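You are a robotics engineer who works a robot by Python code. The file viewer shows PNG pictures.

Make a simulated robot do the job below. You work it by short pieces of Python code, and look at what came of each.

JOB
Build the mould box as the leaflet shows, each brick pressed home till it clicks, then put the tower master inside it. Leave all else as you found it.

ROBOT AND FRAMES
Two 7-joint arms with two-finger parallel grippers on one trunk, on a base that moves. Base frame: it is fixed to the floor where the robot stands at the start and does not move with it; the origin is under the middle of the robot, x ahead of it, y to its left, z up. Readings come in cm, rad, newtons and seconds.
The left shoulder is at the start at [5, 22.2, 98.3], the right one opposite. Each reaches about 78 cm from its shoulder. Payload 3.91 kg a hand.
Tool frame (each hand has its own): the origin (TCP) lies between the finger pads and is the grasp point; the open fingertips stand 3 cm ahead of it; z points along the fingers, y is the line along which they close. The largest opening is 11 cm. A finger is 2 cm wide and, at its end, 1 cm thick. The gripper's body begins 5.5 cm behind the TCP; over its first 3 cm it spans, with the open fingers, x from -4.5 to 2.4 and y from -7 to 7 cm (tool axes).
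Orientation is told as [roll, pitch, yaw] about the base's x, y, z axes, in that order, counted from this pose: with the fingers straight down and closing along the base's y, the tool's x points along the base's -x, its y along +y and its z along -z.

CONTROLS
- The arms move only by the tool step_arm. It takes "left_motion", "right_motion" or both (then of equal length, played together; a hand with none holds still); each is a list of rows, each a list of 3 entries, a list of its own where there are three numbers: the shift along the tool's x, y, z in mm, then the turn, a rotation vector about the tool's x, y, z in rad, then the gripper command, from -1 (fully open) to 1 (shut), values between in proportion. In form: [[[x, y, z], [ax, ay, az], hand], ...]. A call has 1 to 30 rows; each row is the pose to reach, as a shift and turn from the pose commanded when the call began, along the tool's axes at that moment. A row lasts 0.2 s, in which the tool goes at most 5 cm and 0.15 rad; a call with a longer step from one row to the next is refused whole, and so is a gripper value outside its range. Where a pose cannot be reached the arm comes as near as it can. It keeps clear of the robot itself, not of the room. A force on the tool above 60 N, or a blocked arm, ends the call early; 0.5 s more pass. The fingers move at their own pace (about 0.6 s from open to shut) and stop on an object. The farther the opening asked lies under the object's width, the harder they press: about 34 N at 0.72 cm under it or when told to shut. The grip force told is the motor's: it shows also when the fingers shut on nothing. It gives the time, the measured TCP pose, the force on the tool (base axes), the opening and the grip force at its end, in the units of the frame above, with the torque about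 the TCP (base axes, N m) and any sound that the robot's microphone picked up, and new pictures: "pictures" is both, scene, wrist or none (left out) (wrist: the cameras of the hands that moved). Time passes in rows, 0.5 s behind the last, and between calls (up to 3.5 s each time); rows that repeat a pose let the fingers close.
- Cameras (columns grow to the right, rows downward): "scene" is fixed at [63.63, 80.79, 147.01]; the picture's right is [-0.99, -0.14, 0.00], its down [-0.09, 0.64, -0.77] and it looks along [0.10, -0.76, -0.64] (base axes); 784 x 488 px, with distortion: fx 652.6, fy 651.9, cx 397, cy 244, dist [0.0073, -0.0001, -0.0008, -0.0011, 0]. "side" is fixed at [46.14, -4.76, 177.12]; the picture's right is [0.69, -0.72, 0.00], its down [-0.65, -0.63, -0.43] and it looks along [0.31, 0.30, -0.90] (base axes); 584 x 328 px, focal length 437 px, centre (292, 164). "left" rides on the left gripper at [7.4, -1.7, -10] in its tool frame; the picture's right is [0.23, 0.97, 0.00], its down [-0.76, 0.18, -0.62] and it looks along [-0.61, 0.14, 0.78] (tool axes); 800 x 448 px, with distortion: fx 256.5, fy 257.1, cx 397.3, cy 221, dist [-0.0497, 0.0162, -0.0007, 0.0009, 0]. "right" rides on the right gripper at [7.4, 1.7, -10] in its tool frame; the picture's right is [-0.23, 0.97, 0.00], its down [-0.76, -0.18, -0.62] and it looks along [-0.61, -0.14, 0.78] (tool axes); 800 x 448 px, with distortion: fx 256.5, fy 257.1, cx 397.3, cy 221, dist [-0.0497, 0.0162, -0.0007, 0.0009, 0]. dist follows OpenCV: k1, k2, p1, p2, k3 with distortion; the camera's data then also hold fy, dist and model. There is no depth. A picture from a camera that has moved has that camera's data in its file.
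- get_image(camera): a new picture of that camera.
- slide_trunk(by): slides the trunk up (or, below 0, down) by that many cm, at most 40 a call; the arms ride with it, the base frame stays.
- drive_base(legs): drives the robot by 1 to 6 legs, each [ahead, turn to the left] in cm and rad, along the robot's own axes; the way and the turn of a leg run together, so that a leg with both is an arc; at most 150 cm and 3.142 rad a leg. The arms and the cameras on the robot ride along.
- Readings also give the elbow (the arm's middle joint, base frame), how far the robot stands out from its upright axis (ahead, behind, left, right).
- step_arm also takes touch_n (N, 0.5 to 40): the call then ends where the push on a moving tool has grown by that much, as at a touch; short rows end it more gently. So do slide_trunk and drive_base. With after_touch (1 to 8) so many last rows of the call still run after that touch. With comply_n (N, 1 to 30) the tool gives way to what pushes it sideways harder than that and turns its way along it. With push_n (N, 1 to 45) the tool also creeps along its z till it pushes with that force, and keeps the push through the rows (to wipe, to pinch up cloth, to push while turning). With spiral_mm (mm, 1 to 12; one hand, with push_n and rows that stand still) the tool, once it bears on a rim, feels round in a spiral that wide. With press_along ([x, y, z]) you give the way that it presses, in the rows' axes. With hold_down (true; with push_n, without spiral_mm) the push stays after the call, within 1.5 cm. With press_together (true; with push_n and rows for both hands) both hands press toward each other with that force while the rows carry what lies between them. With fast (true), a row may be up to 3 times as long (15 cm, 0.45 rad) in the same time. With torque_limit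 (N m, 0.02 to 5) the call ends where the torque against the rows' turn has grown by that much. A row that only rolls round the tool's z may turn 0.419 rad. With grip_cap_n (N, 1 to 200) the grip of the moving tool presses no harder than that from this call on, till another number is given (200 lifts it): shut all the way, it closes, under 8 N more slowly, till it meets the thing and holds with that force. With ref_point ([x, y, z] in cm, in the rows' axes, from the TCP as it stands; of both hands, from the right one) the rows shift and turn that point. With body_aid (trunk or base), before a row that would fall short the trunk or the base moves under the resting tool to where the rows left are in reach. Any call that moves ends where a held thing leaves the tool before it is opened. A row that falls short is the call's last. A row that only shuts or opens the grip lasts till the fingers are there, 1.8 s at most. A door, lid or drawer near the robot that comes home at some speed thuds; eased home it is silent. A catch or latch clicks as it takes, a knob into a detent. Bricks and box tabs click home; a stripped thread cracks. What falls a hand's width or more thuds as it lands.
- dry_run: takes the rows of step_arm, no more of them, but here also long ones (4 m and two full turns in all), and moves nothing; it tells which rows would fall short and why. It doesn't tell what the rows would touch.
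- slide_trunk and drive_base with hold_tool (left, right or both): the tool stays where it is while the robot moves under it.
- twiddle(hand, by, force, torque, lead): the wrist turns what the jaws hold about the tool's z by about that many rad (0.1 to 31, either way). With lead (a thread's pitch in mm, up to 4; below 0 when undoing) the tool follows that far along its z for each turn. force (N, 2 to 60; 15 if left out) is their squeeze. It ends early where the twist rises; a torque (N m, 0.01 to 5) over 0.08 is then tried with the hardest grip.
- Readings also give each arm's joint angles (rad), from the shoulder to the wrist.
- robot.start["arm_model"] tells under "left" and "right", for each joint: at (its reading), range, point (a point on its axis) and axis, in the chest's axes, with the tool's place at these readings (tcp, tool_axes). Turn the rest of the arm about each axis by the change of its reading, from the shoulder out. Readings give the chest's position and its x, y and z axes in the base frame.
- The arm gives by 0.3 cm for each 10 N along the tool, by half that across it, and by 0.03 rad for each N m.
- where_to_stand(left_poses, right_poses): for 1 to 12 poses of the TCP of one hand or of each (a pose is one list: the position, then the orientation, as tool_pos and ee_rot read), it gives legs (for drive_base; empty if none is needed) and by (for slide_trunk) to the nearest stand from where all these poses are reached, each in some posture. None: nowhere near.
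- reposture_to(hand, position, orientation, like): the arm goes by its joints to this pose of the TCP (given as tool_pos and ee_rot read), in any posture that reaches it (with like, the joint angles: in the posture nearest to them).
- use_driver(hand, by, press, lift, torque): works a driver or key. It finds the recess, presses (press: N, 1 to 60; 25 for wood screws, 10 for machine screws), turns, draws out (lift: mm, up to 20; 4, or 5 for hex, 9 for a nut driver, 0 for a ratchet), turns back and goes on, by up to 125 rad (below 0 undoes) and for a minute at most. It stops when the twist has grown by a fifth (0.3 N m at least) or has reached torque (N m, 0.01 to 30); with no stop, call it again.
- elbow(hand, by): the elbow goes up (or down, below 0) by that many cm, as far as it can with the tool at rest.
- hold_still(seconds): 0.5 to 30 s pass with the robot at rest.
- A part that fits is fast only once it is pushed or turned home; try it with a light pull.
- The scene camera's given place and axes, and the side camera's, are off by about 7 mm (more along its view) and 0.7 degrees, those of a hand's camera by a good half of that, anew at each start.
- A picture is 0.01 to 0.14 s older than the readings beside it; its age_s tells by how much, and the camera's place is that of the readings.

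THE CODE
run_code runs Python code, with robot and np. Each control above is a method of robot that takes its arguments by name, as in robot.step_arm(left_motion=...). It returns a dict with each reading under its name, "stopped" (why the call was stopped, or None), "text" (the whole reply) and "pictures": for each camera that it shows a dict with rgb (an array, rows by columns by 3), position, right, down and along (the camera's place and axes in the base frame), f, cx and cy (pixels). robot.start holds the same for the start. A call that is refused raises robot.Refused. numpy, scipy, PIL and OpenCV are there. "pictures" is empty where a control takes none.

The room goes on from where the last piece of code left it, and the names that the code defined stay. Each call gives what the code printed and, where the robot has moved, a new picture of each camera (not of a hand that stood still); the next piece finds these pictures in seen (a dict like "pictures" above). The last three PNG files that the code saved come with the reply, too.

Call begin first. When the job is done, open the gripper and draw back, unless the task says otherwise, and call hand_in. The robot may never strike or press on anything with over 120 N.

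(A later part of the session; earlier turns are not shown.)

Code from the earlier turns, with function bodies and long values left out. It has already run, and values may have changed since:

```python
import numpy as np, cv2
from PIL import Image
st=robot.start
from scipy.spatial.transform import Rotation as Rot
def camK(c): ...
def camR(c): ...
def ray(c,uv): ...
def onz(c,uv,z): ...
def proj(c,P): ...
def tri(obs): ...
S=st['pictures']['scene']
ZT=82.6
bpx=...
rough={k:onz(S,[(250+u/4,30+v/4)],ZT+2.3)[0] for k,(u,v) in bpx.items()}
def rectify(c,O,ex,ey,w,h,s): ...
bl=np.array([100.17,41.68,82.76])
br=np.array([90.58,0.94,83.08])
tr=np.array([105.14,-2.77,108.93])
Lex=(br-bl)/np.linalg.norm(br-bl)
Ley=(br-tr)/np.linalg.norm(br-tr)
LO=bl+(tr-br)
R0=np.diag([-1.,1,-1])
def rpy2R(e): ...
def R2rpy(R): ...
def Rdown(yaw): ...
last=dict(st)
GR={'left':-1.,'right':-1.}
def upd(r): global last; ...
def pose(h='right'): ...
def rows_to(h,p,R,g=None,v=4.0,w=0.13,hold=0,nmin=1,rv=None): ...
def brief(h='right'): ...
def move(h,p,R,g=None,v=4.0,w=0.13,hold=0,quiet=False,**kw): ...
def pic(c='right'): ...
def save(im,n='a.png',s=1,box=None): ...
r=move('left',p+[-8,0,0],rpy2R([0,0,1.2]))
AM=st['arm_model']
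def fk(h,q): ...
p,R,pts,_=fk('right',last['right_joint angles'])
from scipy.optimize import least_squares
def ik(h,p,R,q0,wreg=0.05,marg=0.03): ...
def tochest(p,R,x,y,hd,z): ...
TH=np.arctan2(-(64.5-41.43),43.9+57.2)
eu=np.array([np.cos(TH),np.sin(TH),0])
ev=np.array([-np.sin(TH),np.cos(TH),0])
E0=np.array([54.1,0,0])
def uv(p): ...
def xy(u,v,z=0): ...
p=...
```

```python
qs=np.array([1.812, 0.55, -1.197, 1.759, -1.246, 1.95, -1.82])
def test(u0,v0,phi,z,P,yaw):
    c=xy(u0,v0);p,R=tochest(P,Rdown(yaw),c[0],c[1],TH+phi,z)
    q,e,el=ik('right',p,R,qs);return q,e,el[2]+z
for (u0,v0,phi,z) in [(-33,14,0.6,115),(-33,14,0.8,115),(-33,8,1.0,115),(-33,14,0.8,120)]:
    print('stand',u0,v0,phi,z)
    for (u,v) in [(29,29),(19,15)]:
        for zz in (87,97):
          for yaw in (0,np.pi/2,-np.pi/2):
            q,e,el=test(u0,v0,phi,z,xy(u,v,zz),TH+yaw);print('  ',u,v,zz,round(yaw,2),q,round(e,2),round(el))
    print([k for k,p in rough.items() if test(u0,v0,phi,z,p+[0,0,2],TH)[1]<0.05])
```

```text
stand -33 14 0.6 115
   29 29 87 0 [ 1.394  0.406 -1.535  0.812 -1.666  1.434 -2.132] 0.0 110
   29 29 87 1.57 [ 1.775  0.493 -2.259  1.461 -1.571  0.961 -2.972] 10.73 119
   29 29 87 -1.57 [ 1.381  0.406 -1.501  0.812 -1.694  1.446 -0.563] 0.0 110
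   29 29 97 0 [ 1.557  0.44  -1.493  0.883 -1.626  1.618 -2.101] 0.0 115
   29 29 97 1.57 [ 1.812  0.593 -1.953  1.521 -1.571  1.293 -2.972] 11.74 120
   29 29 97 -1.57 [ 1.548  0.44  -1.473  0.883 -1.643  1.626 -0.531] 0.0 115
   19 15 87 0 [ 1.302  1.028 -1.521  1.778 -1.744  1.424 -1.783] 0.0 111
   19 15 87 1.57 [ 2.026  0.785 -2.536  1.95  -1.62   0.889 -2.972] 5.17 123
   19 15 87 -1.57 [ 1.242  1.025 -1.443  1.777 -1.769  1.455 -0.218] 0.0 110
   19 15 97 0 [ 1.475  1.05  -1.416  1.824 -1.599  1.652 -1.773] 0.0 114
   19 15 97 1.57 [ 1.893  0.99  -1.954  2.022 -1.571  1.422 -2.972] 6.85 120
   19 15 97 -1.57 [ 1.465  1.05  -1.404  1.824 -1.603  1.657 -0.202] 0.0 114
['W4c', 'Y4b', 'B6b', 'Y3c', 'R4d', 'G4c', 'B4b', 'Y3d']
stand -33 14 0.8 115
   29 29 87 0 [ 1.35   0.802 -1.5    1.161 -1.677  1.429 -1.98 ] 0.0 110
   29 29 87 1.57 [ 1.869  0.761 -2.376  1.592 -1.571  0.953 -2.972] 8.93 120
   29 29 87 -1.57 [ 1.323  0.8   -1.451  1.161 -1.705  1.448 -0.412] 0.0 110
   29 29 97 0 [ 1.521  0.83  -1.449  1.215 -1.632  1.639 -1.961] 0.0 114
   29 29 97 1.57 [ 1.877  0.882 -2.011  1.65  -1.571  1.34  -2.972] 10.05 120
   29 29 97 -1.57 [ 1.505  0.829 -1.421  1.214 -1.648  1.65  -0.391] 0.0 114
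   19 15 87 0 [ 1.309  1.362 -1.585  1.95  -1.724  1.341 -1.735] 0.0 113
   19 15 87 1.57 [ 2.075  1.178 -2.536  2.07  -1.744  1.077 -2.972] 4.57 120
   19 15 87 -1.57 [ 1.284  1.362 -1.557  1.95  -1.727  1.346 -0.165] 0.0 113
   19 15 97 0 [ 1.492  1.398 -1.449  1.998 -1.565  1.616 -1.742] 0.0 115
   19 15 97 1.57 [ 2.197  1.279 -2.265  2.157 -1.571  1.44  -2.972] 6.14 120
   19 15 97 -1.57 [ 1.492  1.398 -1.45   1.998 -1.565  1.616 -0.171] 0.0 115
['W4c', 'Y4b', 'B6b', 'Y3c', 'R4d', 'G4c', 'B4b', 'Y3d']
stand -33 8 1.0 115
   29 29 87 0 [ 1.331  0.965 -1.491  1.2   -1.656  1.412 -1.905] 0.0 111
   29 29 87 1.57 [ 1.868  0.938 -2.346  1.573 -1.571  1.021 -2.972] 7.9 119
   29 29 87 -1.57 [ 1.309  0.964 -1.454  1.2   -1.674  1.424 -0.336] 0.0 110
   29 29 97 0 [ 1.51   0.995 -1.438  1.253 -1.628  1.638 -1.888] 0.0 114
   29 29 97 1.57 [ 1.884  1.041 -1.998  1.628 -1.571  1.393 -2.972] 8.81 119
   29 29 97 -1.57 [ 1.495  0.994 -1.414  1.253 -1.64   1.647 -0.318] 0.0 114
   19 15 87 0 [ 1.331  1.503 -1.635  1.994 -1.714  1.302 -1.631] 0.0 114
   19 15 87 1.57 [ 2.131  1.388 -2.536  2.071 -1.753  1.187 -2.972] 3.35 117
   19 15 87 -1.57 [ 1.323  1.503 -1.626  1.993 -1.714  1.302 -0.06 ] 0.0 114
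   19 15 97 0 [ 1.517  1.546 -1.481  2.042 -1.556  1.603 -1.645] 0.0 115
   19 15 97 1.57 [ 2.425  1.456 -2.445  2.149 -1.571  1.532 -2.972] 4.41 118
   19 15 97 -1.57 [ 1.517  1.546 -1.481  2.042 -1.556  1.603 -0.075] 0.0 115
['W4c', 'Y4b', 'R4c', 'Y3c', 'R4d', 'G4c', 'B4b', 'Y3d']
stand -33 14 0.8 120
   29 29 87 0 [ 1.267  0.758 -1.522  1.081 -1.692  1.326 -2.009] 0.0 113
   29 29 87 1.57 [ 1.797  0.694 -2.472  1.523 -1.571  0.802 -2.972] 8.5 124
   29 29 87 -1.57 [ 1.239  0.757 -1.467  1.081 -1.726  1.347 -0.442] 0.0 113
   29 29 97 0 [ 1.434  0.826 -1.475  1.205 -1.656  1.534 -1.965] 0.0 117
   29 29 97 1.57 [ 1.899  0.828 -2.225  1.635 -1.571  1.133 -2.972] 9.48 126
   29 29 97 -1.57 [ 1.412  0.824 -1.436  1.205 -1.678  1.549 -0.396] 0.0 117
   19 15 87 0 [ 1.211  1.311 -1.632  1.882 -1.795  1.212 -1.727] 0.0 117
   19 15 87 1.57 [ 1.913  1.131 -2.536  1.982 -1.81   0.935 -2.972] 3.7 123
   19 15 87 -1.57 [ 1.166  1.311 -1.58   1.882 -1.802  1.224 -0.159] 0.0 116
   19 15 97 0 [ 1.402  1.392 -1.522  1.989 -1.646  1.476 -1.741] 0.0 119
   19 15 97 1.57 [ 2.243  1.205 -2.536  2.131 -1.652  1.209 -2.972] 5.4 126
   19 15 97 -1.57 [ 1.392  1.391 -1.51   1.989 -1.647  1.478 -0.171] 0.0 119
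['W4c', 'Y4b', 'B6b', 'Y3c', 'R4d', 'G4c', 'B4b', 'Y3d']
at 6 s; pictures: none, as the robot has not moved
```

```python
p,_=pose('right'); move('right',p,Rdown(0))
move('left',[38,20,108],rpy2R([0,-0.8,0]))
print(last['left_elbow'],last['stands out'])
r=upd(robot.elbow(hand='left',by=-15)); print(last['left_elbow'],last['stands out'],r['stopped'])
def wrap(a): return (a+np.pi)%(2*np.pi)-np.pi
def where():
    x,y,h=last['robot x, y, heading'];return (*uv([x,y,0]),wrap(h-TH))
def goto(u,v,phi,back=None):
    u0,v0,p0=where();d=np.hypot(u-u0,v-v0);a=np.arctan2(v-v0,u-u0)
    if back is None: back=abs(wrap(a-p0))>np.pi/2
    if back: a=wrap(a+np.pi);d=-d
    legs=[[0,float(wrap(a-p0))],[float(d),0],[0,float(wrap(phi-a))]]
    legs=[l for l in legs if abs(l[0])>0.2 or abs(l[1])>0.01]
    r=upd(robot.drive_base(legs=legs));print('drove',np.round(legs,2).tolist(),'->',np.round(where(),2),r['stopped']);return r
r=goto(-34,10,0.9);print(r['text'])
```

```text
right pos [38.74, -11.54, 111.19] rot [0.005, 0.005, -0.007] F [0.3, 0.5, 0.3] w 11.0 q [2.278, 0.581, -1.794, 1.751, -0.96, 1.648, -2.007] stop None
left pos [38.0, 20.02, 107.89] rot [-0.006, -0.8, 0.004] F [0.7, 0.6, -0.4] w 11.03 q [2.353, 1.093, -1.866, 2.505, 1.314, -1.391, 1.438] stop None
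[16.36, 47.67, 121.1] [43.4, 29.3, 54.0, 43.4]
[24.38, 44.57, 105.63] [43.4, 29.3, 51.5, 43.3] None
drove [[0.0, 0.63], [28.87, 0.0], [0.0, 0.04]] -> [-34.56   9.66   0.9 ] None
time_s: 16.3
left_tool_pos: [39.83, 55.98, 107.92]
left_ee_rot: [-0.009, -0.797, 0.686]
left_wrist_force: [-0.5, 1.0, -0.1]
left_torque: [-0.02, 0.01, 0.02]
left_width: 11.03
left_finger_force: 0.0
left_joint angles: [1.281, 0.887, -0.684, 2.494, 1.124, -1.983, 1.225]
left_elbow: [13.63, 66.52, 105.93]
right_tool_pos: [60.26, 31.94, 111.25]
right_ee_rot: [0.005, 0.007, 0.678]
right_wrist_force: [-0.5, 0.4, -1.0]
right_torque: [0.01, -0.03, 0.0]
right_width: 11.0
right_finger_force: 0.1
right_joint angles: [2.283, 0.576, -1.792, 1.74, -0.953, 1.655, -2.021]
right_elbow: [65.36, 3.36, 126.51]
trunk travel left (down, up): [-34.2, 14.1]
robot x, y, heading: [22.56, 17.11, 0.677]
stands out: [43.4, 29.3, 51.5, 43.3]
chest position: [22.72, 16.73, 109.93]
chest axes: [[0.7798, 0.6261, -0.0001], [-0.6261, 0.7798, 0.0002], [0.0002, 0.0, 1.0]]
at 16 s; pictures: scene, right, left, side
```

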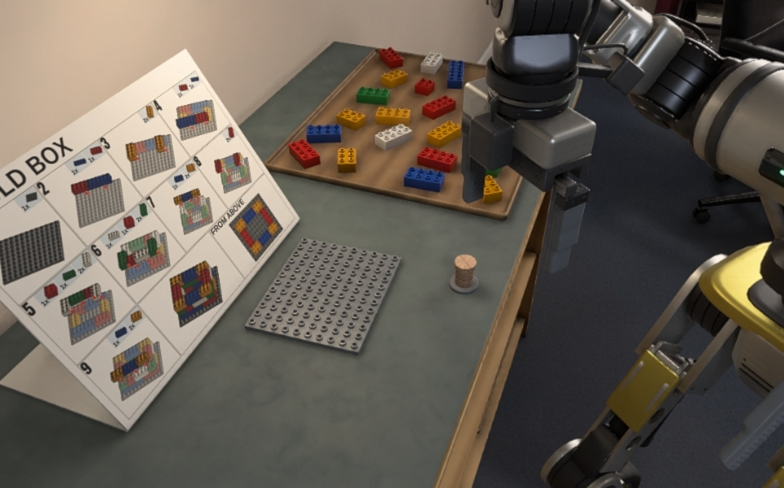

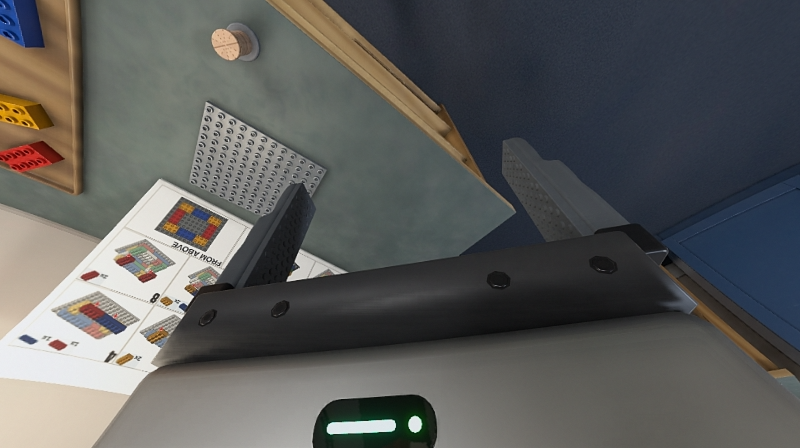

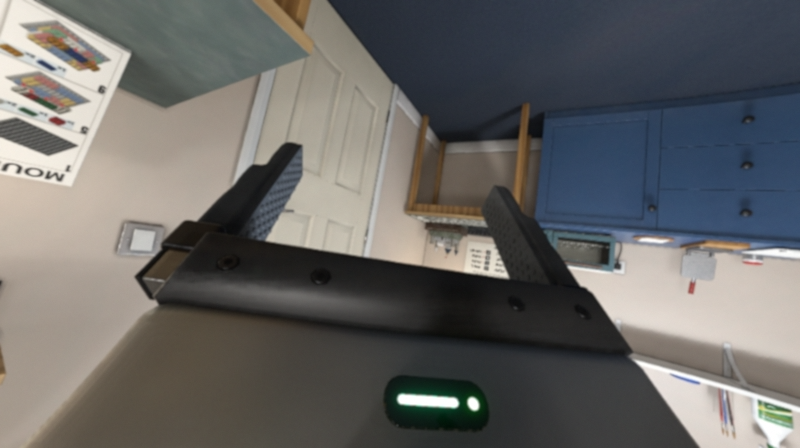

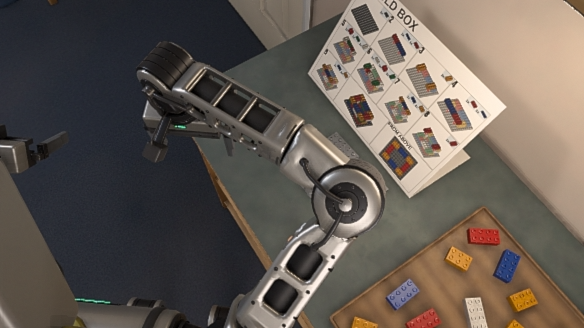

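```python
def T(u,v,z): return xy(u,v,z)
def Rt(yaw=0,pitch=0,roll=0): return Rot.from_euler('z',TH+yaw).as_matrix()@rpy2R([roll,pitch,0])
r=upd(robot.elbow(hand='right',by=-8))
move('right',T(22,20,106),Rt(0,-0.7))
move('right',T(35,20,102),Rt(0,-0.7))
L1=pic()
print(robot.dry_run(right_motion=rows_to('right',T(35,36,102),Rt(0,-0.7)))['text'])
move('right',T(35,36,102),Rt(0,-0.7))
L2=pic()
save(rectify(L1,LO+Lex*16,Lex,Ley,28,31,45),'a.png');save(rectify(L2,LO-Lex*1,Lex,Ley,28,31,45),'b.png')
```

```text
right pos [80.05, 14.65, 106.09] rot [0.001, -0.697, -0.225] F [0.0, 0.1, 0.4] w 11.0 q [2.105, 1.182, -1.801, 2.08, -1.969, 1.819, -1.484] stop None
right pos [92.73, 11.56, 102.19] rot [0.001, -0.704, -0.224] F [0.6, 0.1, -0.3] w 11.0 q [1.96, 1.192, -1.847, 1.663, -2.108, 1.491, -1.782] stop None
every row is in reach
right pos [96.43, 27.29, 101.77] rot [-0.001, -0.702, -0.224] F [-0.8, -0.8, -0.2] w 11.0 q [1.836, 0.63, -1.848, 1.08, -2.014, 1.412, -1.761] stop None
at 23 s; pictures: scene, right, side, a.png, b.png
```

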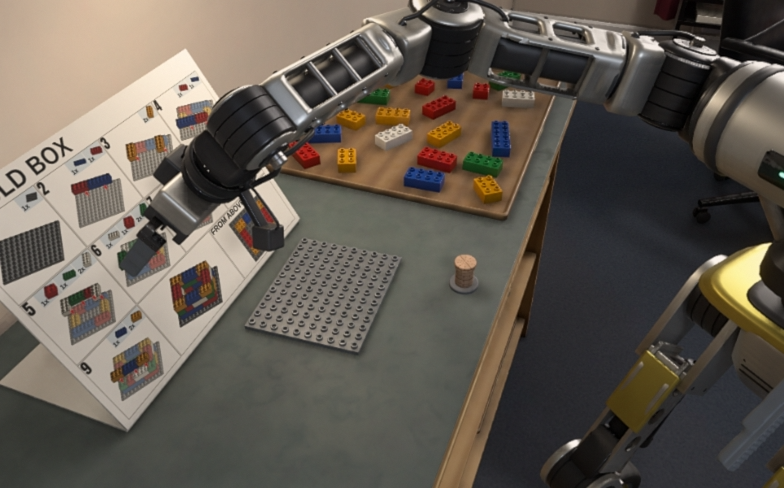

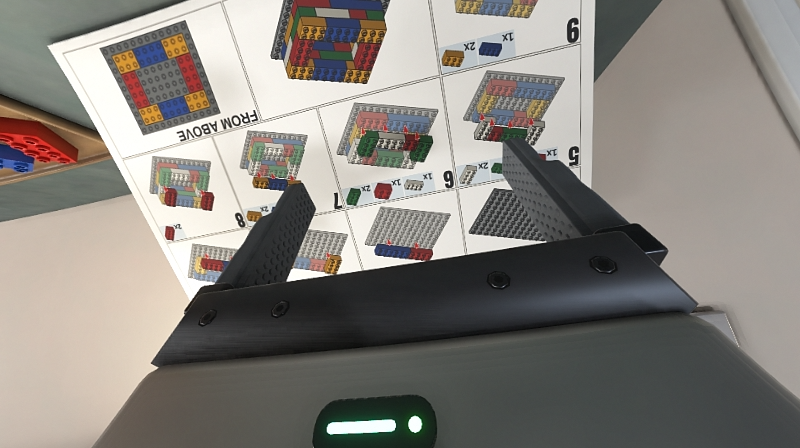

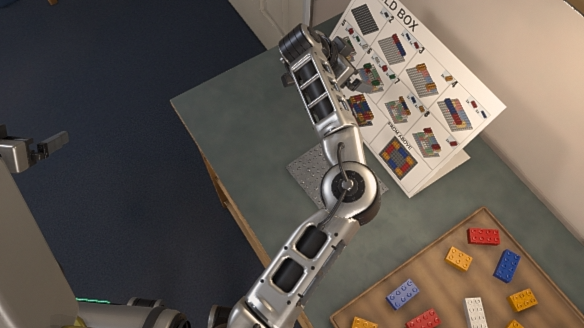

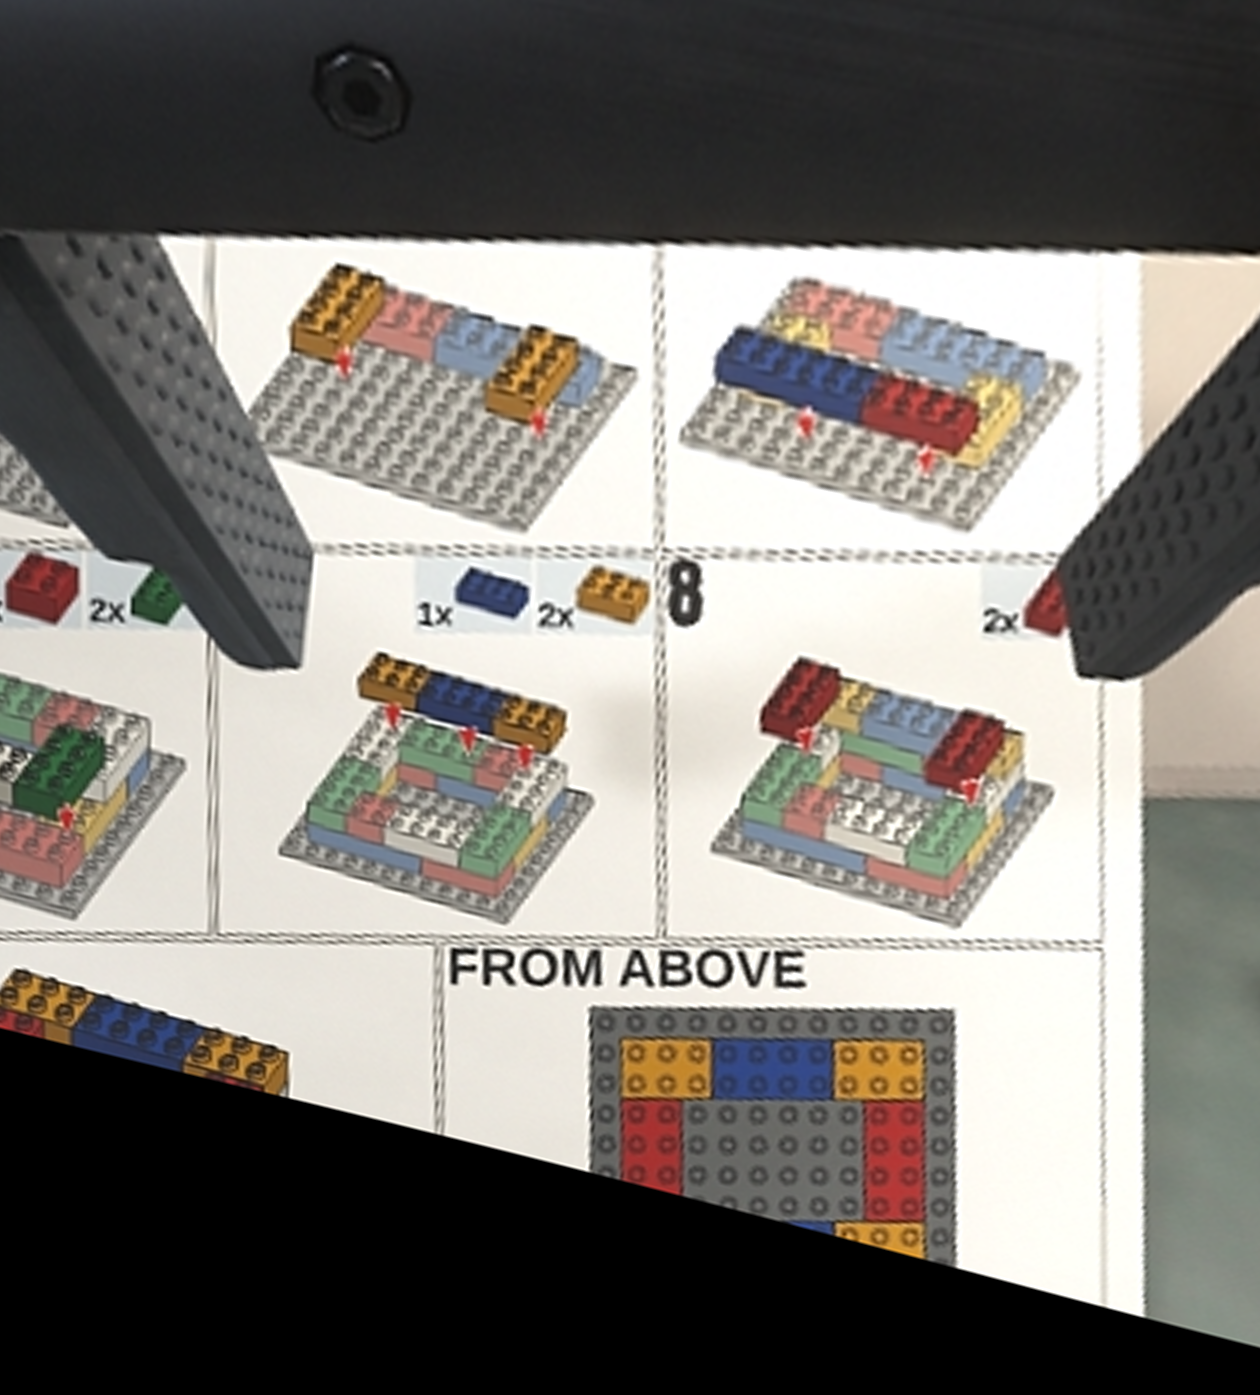

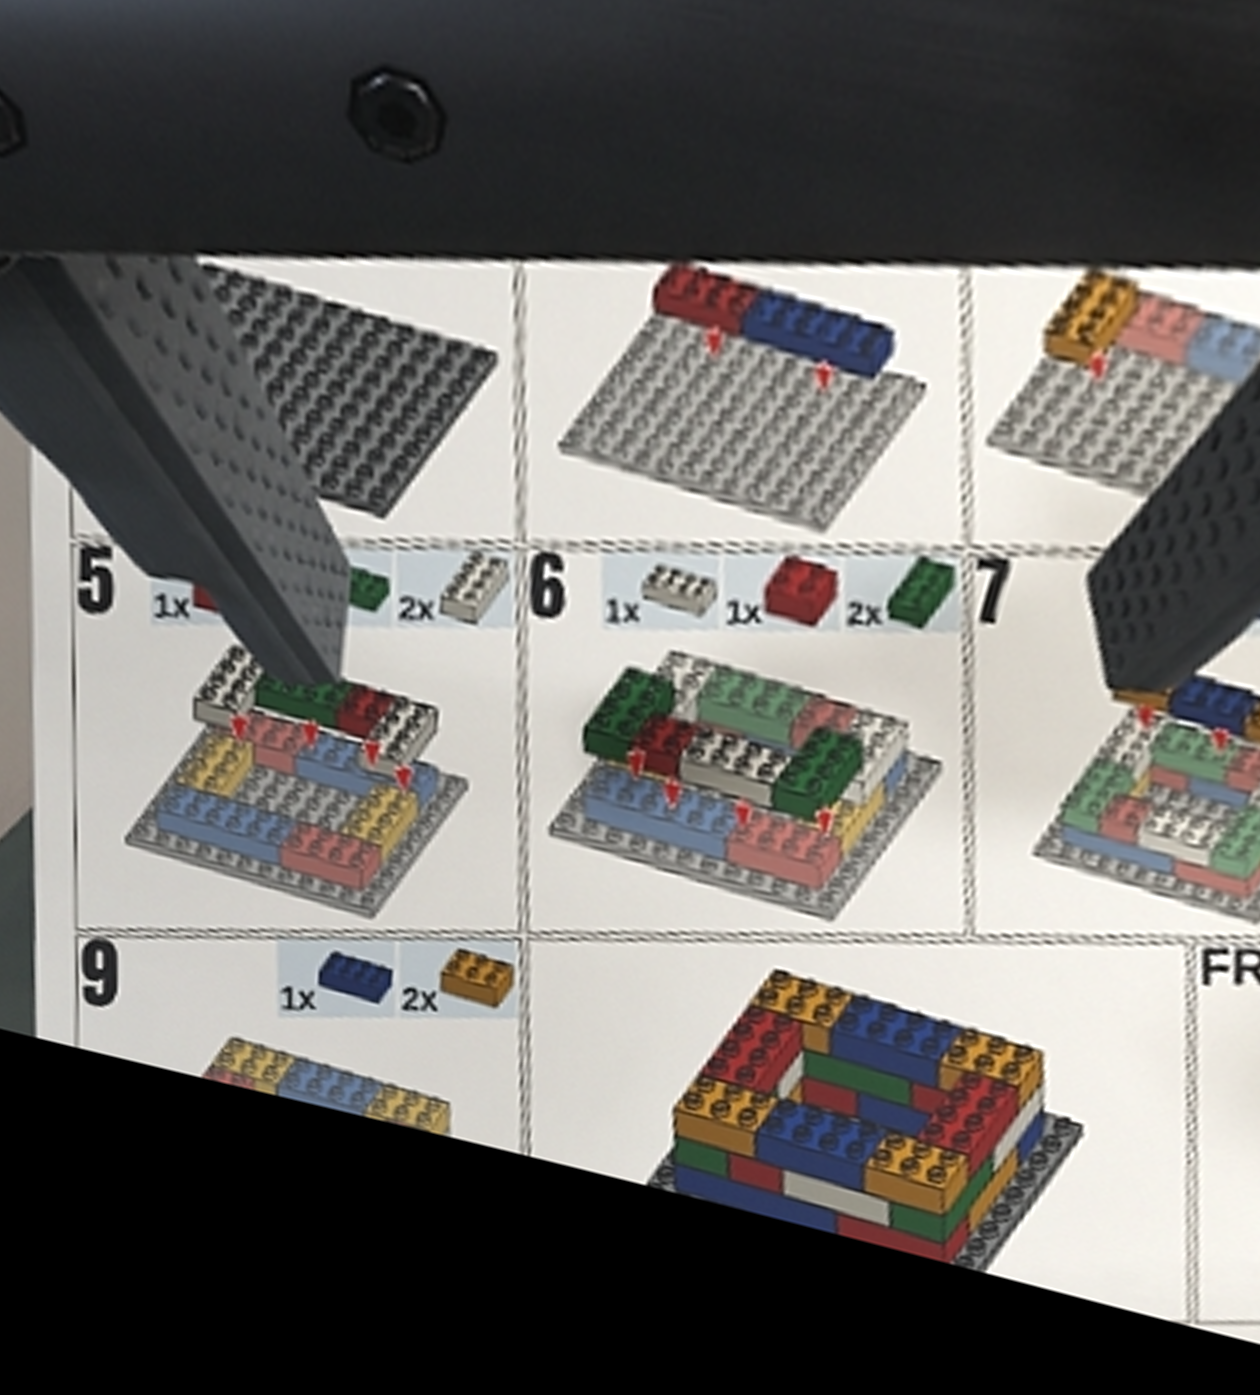

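```python
def shot(h='right'):
    r=robot.get_image(camera=h);c=dict(r['pictures'][h])
    upd({k:v for k,v in r.items() if k!='pictures'})
    c['tp'],c['tR']=pose(h);return c
move('right',T(24,26,102),Rt(0,-0.3),quiet=True)
r=robot.get_image(camera='right');print(r.keys())
cal=[]
for (u,v,z,yaw,pit,rol) in [(22,22,94,0,0,0),(20,24,100,0,0,0),(22,18,91,0.5,0,0),(23,25,92,-0.7,0,0),(24,24,94,-np.pi/2,0,0),(26,22,91,-np.pi/2,0,0),(22,24,99,-np.pi/2,0,0),(25,22,95,-2.4,0,0),(22,22,95,-np.pi/2,0.3,0),(22,22,95,-0.8,0.2,0.25),(22,22,95,0,0.3,-0.2)]:
    move('right',T(u,v,z),Rt(yaw,pit,rol),hold=2)
    cal.append(shot())
save(np.vstack([np.hstack([cal[i]['rgb'][:300] for i in (j,j+1)]) for j in (0,2,4,6)]),'a.png')
save(cal[0],'b.png',3,(200,0,620,260))
```

```text
dict_keys(['stopped', 'text', 'taken', 'pictures'])
right pos [80.38, 16.53, 93.78] rot [-0.004, 0.006, -0.224] F [0.7, -1.4, -0.8] w 11.0 q [1.782, 1.145, -1.749, 1.658, -1.477, 1.583, -1.738] stop None
right pos [78.75, 19.09, 100.53] rot [0.001, -0.001, -0.224] F [0.4, -0.1, 0.6] w 11.0 q [1.89, 1.065, -1.693, 1.653, -1.407, 1.714, -1.651] stop None
right pos [79.59, 12.71, 90.81] rot [0.003, 0.002, 0.281] F [0.5, -0.3, -0.1] w 11.0 q [1.703, 1.285, -1.745, 1.763, -1.539, 1.518, -2.272] stop None
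right pos [82.4, 19.25, 91.82] rot [-0.002, -0.002, -0.931] F [-0.3, -0.2, 0.6] w 11.0 q [1.719, 1.037, -1.754, 1.527, -1.492, 1.522, -1.052] stop None
right pos [82.68, 18.18, 93.93] rot [-0.003, 0.0, -1.792] F [0.6, -0.2, 0.0] w 11.0 q [1.813, 1.061, -1.801, 1.531, -1.452, 1.559, -0.22] stop None
right pos [84.2, 15.68, 90.95] rot [-0.001, 0.0, -1.796] F [0.0, -1.0, 0.8] w 11.0 q [1.756, 1.107, -1.817, 1.494, -1.482, 1.497, -0.293] stop None
right pos [80.81, 18.72, 99.09] rot [0.003, -0.002, -1.798] F [0.6, 0.2, -0.5] w 11.0 q [1.901, 1.058, -1.756, 1.58, -1.412, 1.672, -0.152] stop None
right pos [83.44, 15.53, 94.86] rot [0.003, 0.001, -2.623] F [0.4, 0.2, 0.2] w 11.0 q [1.82, 1.122, -1.78, 1.531, -1.468, 1.59, 0.557] stop None
right pos [80.62, 16.71, 95.17] rot [-0.003, 0.303, -1.79] F [0.4, 0.6, -0.5] w 11.0 q [1.805, 1.326, -1.728, 1.782, -1.431, 1.33, -0.229] stop None
right pos [80.33, 16.32, 95.02] rot [0.251, 0.2, -1.026] F [-0.7, 0.6, 0.2] w 11.0 q [1.782, 1.354, -1.716, 1.838, -1.497, 1.3, -0.934] stop None
right pos [80.5, 16.65, 94.93] rot [-0.203, 0.301, -0.23] F [-0.1, -0.8, 0.2] w 11.0 q [1.772, 0.958, -1.789, 1.292, -1.23, 1.847, -1.918] stop None
at 42 s; pictures: scene, right, side, a.png, b.png
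```

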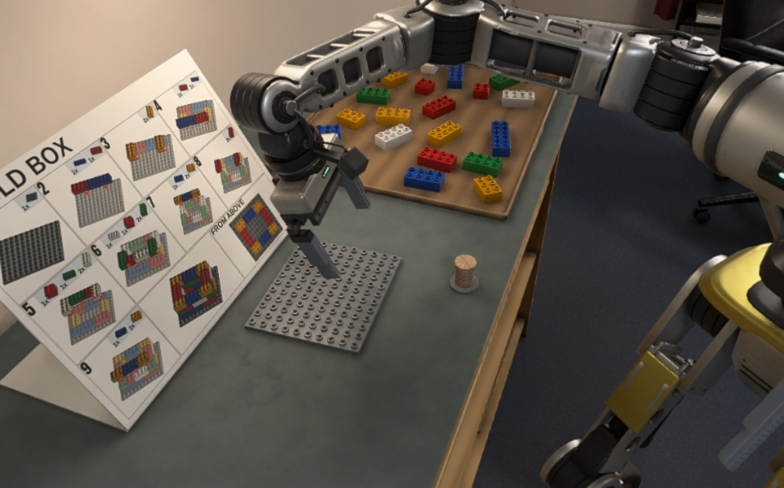

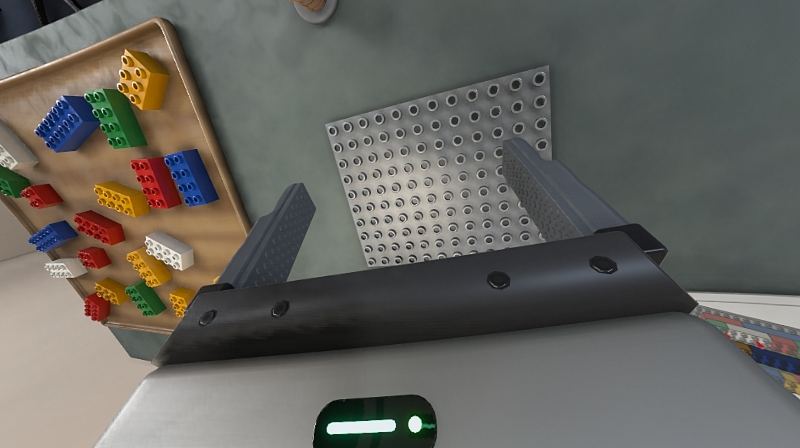

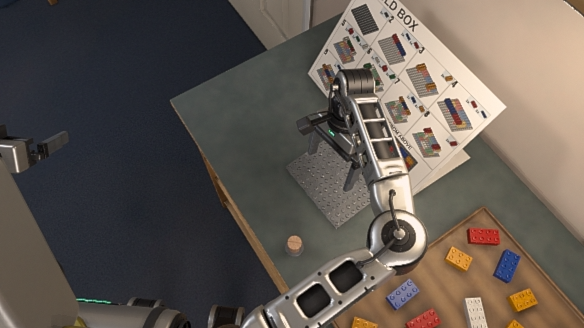

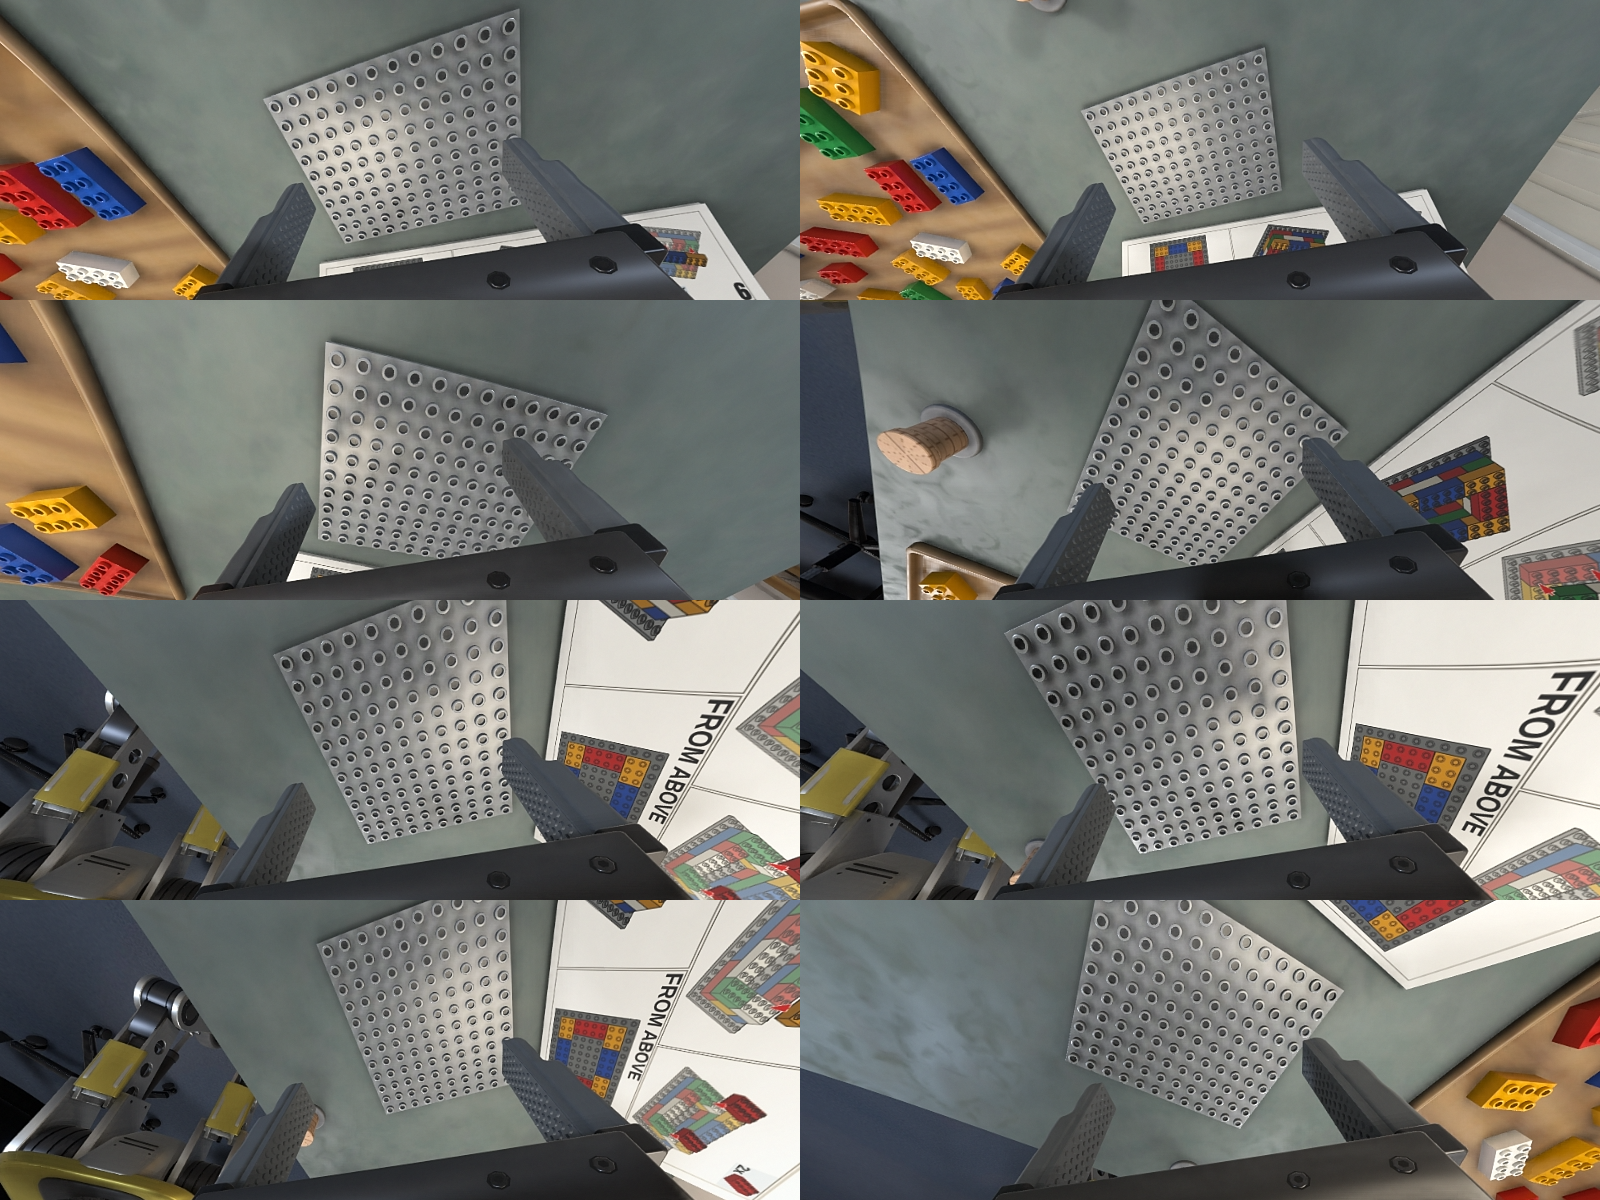

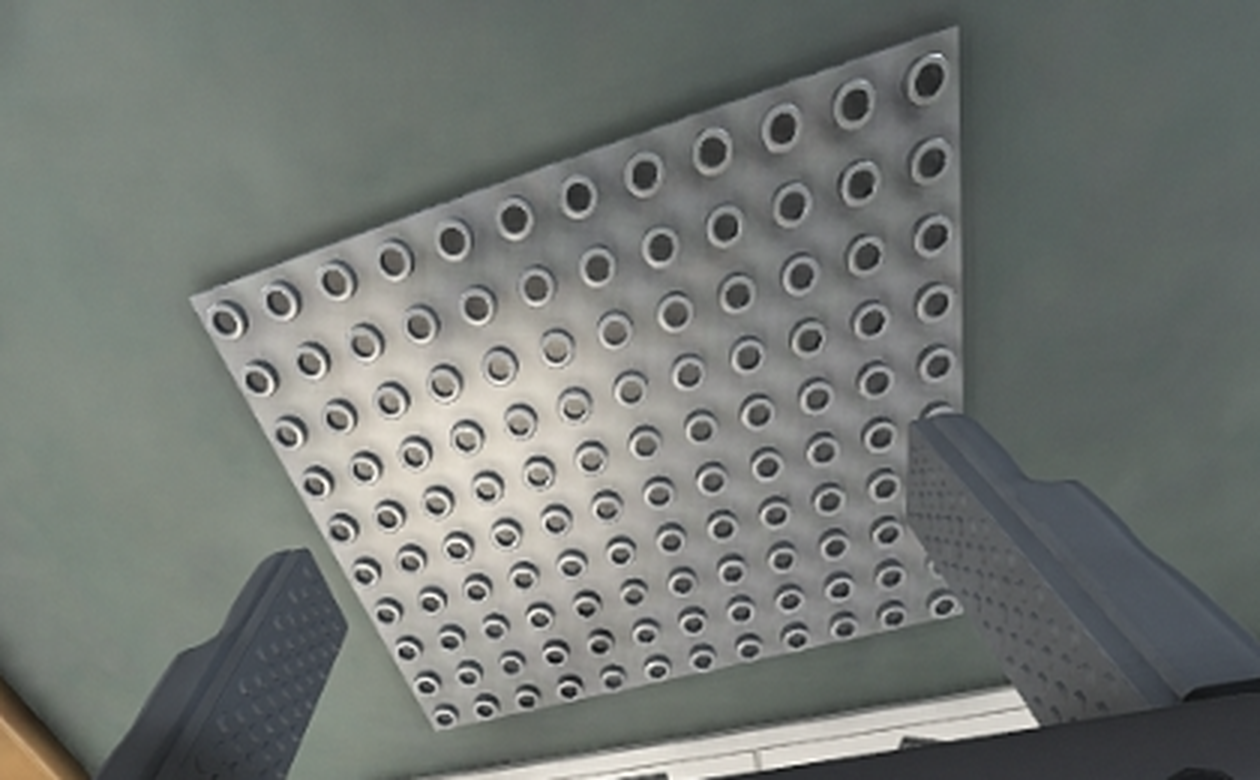

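```python
from scipy import ndimage as ndi
def project(c,P):
    K,D=camK(c); P=np.asarray(P,float);sh=P.shape[:-1]
    q=(P.reshape(-1,3)-np.array(c['position']))@camR(c).T
    x=q[:,0]/q[:,2];y=q[:,1]/q[:,2];r2=x*x+y*y
    f=1+D[0]*r2+D[1]*r2**2+D[4]*r2**3
    xd=x*f+2*D[2]*x*y+D[3]*(r2+2*x*x);yd=y*f+D[2]*(r2+2*y*y)+2*D[3]*x*y
    o=np.c_[K[0,0]*xd+K[0,2],K[1,1]*yd+K[1,2]];o[q[:,2]<=0]=-100
    return o.reshape(*sh,2)
def top(c,u0,u1,v0,v1,z,s=40):
    # picture as seen from the robot: up=+u, left=+v
    return rectify(c,T(u1,v1,z),-ev,-eu,v1-v0,u1-u0,s)
save(np.hstack([top(cal[i],13,35,10,35,83.4,32) for i in (0,4)]),'a.png')
for c in cal[:4]:
    print(c['tR'].T@(c['position']-c['tp']),(camR(c)@c['tR']).round(4).tolist())
```

```text
[  7.282   1.72  -10.093] [[-0.2257, 0.9742, -0.0019], [-0.7626, -0.1779, -0.622], [-0.6062, -0.139, 0.783]]
[ 7.35   1.748 -9.826] [[-0.2276, 0.9737, -0.0017], [-0.7603, -0.1788, -0.6244], [-0.6084, -0.1409, 0.7811]]
[ 7.292  1.629 -9.961] [[-0.2286, 0.9736, -0.0003], [-0.7612, -0.1789, -0.6235], [-0.6069, -0.1423, 0.782]]
[  7.309   1.757 -10.048] [[-0.2258, 0.9742, 0.0009], [-0.763, -0.1764, -0.6219], [-0.6057, -0.1411, 0.7831]]
at 42 s; pictures: a.png
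```

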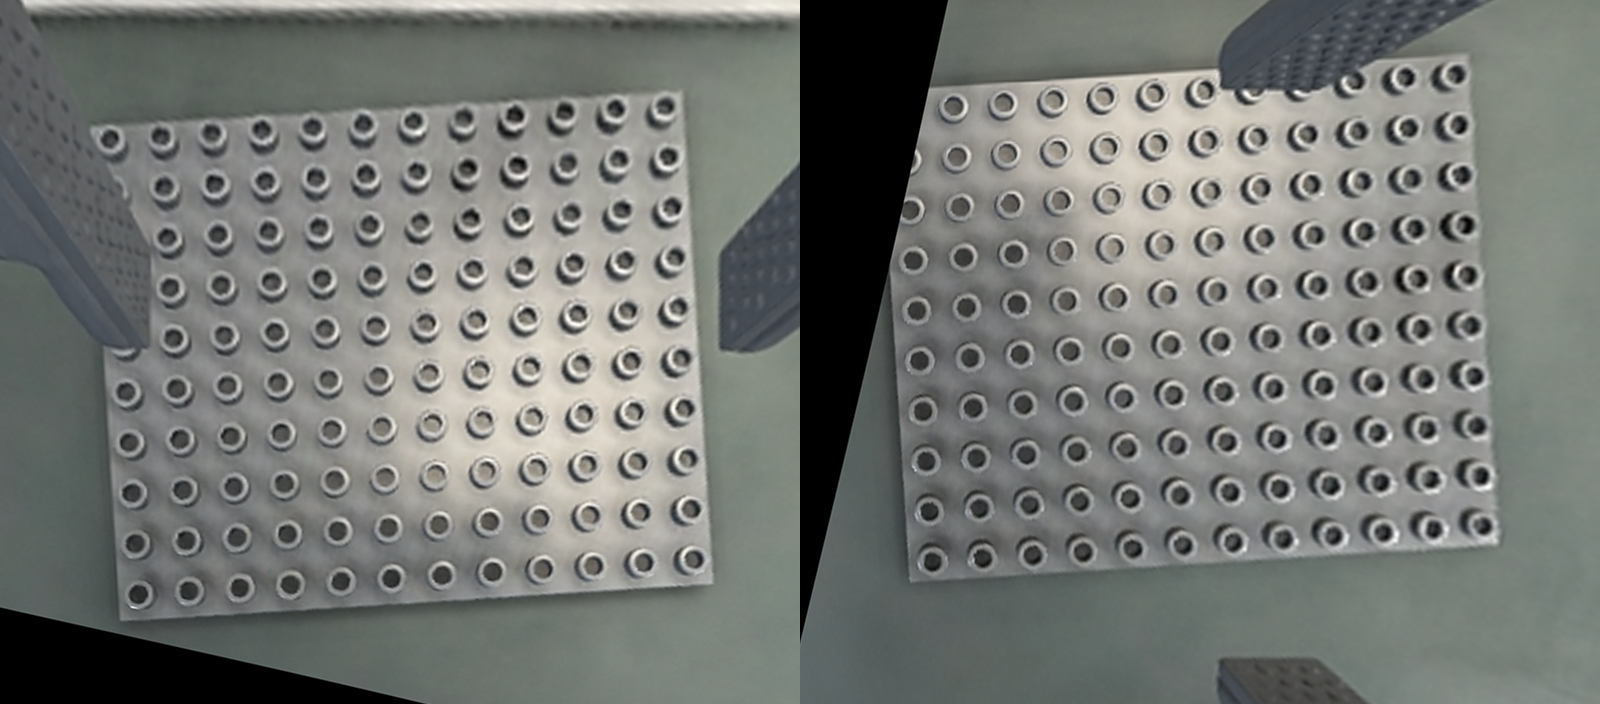

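```python
PITCH=1.6
def gray(c):
    if 'g' not in c: c['g']=c['rgb'].astype(np.float32).mean(2)
    return c['g']
def samp(img,uvs,order=1):
    return ndi.map_coordinates(img,[uvs[...,1],uvs[...,0]],order=order,mode='nearest')
def ringker(s,rm=0.385,w=0.07):
    n=int(0.65*s);X,Y=np.meshgrid(np.arange(-n,n+1)/s,np.arange(-n,n+1)/s);r=np.hypot(X,Y)
    a=np.exp(-(r-rm)**2/(2*(w*.75)**2));b=np.exp(-(r-rm+0.15)**2/(2*(w*.75)**2));d=np.exp(-(r-rm-0.15)**2/(2*(w*.75)**2))
    return (a/a.sum()-.5*b/b.sum()-.5*d/d.sum()).astype(np.float32)
def Rz(a): return Rot.from_euler('z',a).as_matrix()
# plate frame: origin at centre on the stud tops; X = towards the leaflet, Y = left
def stud(col,row,z=0): return np.array([(4.5-row)*PITCH,(5.5-col)*PITCH,z])
GRID=[(c_,r_) for c_ in range(12) for r_ in range(10)]
def occl_mask(open_=True):
    m=np.zeros((448,800),np.uint8)
    cv2.fillPoly(m,[np.array([(0,447),(0,330),(185,285),(400,250),(630,220),(799,290),(799,447)])],1)
    if open_:
        cv2.fillPoly(m,[np.array([(205,290),(255,212),(290,178),(308,178),(321,205),(292,285)])],1)
        cv2.fillPoly(m,[np.array([(498,135),(525,133),(565,158),(640,225),(540,250),(498,180)])],1)
    return m>0
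OCC=occl_mask()
def find_rings(c,pts,Rw,tw,search=0.5,occ=OCC,s=30,rm=0.385):
    """pts in object frame; returns measured object-plane offsets, pixel coords, score"""
    ker=ringker(s,rm);n=int((0.65+search)*s)+1;g=np.log(gray(c)+15)
    X,Y=np.meshgrid(np.arange(-n,n+1)/s,np.arange(-n,n+1)/s);G=np.stack([X,Y,0*X],-1)
    out=[]
    for p in pts:
        px=project(c,(p+G)@Rw.T+tw);cc=project(c,(p+np.array([[.6,0,0],[-.6,0,0],[0,.6,0],[0,-.6,0]]))@Rw.T+tw)
        H,W=g.shape
        if (cc<3).any() or (cc[:,0]>W-4).any() or (cc[:,1]>H-4).any() or (occ is not None and occ[cc[:,1].astype(int),cc[:,0].astype(int)].any()): out.append([np.nan]*5);continue
        im=cv2.remap(g,px[...,0].astype(np.float32),px[...,1].astype(np.float32),cv2.INTER_CUBIC)
        m=cv2.matchTemplate(im,ker,cv2.TM_CCOEFF_NORMED);i,j=np.unravel_index(m.argmax(),m.shape)
        if min(i,j)==0 or max(i,j)==m.shape[0]-1: out.append([np.nan]*5);continue
        di=.5*(m[i-1,j]-m[i+1,j])/(m[i-1,j]-2*m[i,j]+m[i+1,j]);dj=.5*(m[i,j-1]-m[i,j+1])/(m[i,j-1]-2*m[i,j]+m[i,j+1])
        h=(m.shape[0]-1)/2;o=np.array([(j+dj-h)/s,(i+di-h)/s,0])
        out.append([o[0],o[1],*project(c,(p+o)@Rw.T+tw),m[i,j]])
    return np.array(out)
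def fitpose(c,pts,px,Rw,tw):
    def f(x): return (project(c,pts@(Rot.from_rotvec(x[:3]).as_matrix()@Rw).T+tw+x[3:])-px).ravel()
    s=least_squares(f,np.zeros(6),loss='soft_l1',f_scale=0.3)
    return Rot.from_rotvec(s.x[:3]).as_matrix()@Rw,tw+s.x[3:],np.median(np.abs(s.fun))
ALL=np.array([stud(*g) for g in GRID])
obs=[]
for c in cal:
    Rw=Rz(TH+0.058);tw=T(24.3,22.2,83.3)
    for it,se in enumerate((0.75,0.4,0.25)):
        o=find_rings(c,ALL,Rw,tw,se);ok=o[:,4]>0.35
        if it==0:
            tw=tw+Rw@np.r_[np.median(o[ok,:2],0),0];continue
        Rw,tw,e=fitpose(c,ALL[ok],o[ok,2:4],Rw,tw)
    obs.append((ALL[ok],o[ok,2:4]));print(ok.sum(),round(e,3),uv(tw),tw[2].round(2),Rot.from_matrix(Rz(-TH)@Rw).as_rotvec(),np.nanmedian(o[:,4]).round(2))
```

```text
110 0.047 [24.193 22.411] 83.19 [0.004 0.005 0.063] 0.61
115 0.046 [24.275 22.326] 83.04 [0.003 0.006 0.062] 0.52
87 0.047 [24.235 22.184] 83.21 [0.001 0.007 0.061] 0.63
98 0.056 [24.658 22.551] 83.11 [0.006 0.001 0.065] 0.56
105 0.045 [23.461 22.432] 83.05 [ 0.005 -0.005  0.064] 0.58
96 0.037 [23.454 22.315] 83.05 [ 0.003 -0.005  0.063] 0.63
106 0.049 [25.02  22.548] 83.15 [ 0.007 -0.008  0.064] 0.57
104 0.054 [23.637 22.025] 83.11 [ 0.002 -0.006  0.063] 0.65
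96 0.048 [24.981 22.477] 83.31 [ 0.003 -0.006  0.06 ] 0.69
98 0.043 [24.527 22.487] 83.31 [0.003 0.005 0.062] 0.66
81 0.055 [24.347 22.395] 83.23 [ 0.002 -0.001  0.061] 0.59
at 42 s; pictures: none, as the robot has not moved
```

```python
ims=[]
for c in cal:
    im=top(c,13,35,10,35,83.2,16).copy()
    for p in ALL:
        w=Rz(TH+0.062)@p+T(23.9,22.4,0);a,b=uv(w);cv2.circle(im,(int(round((35-b)*16)),int(round((35-a)*16))),1,(255,0,0),-1)
    ims.append(im)
ims.append(0*ims[0])
save(np.vstack([np.hstack(ims[i:i+4]) for i in (0,4,8)]),'a.png')
for c in cal: print(c['position'],c['tp'],c['tR'].T@(c['position']-c['tp']),c['age_s'])
for i in range(3):
    c=pic();print(c['position'],c['along'])
for i in range(3):
    r=upd(robot.hold_still(seconds=0.5));brief();c=pic();print(c['position'],c['along'])
```

```text
[ 73.73  19.85 103.91] [80.38 16.53 93.78] [  7.282   1.72  -10.093] 0.081
[ 71.96  22.42 110.35] [ 78.75  19.09 100.53] [ 7.35   1.748 -9.826] 0.096
[ 72.16  12.23 100.79] [79.59 12.71 90.81] [ 7.292  1.629 -9.961] 0.093
[ 79.45  26.19 101.85] [82.4  19.25 91.82] [  7.309   1.757 -10.048] 0.089
[ 86.    24.92 103.81] [82.68 18.18 93.93] [ 7.304  1.731 -9.885] 0.085
[ 87.64  22.4  100.84] [84.2  15.68 90.95] [ 7.318  1.843 -9.892] 0.083
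[ 84.09  25.5  108.97] [80.81 18.72 99.09] [ 7.325  1.698 -9.89 ] 0.098
[ 90.73  17.68 104.88] [83.44 15.53 94.86] [  7.407   1.776 -10.007] 0.078
[ 83.17  20.24 106.93] [80.62 16.71 95.17] [  7.327   1.691 -10.036] 0.074
[ 77.    20.41 106.3 ] [80.33 16.32 95.02] [ 7.361  1.783 -9.884] 0.071
[ 77.32  21.18 106.15] [80.5  16.65 94.93] [  7.27    1.697 -10.04 ] 0.1
[ 77.32  21.18 106.15] [ 0.283 -0.371 -0.884]
[ 77.32  21.18 106.15] [ 0.283 -0.371 -0.884]
[ 77.32  21.18 106.15] [ 0.283 -0.371 -0.884]
right pos [80.5, 16.66, 94.92] rot [-0.204, 0.302, -0.232] F [-0.5, 0.8, -0.5] w 11.0 q [1.772, 0.958, -1.789, 1.293, -1.23, 1.845, -1.916] stop None
[ 77.32  21.19 106.14] [ 0.283 -0.372 -0.884]
right pos [80.51, 16.65, 94.93] rot [-0.203, 0.301, -0.231] F [-0.5, 0.6, 0.9] w 11.0 q [1.773, 0.96, -1.789, 1.293, -1.23, 1.845, -1.916] stop None
[ 77.32  21.19 106.15] [ 0.284 -0.372 -0.884]
right pos [80.51, 16.65, 94.92] rot [-0.203, 0.302, -0.234] F [-0.6, 0.7, -0.1] w 11.0 q [1.773, 0.96, -1.789, 1.293, -1.23, 1.845, -1.916] stop None
[ 77.33  21.18 106.14] [ 0.283 -0.372 -0.884]
at 43 s; pictures: scene, side, a.png
```

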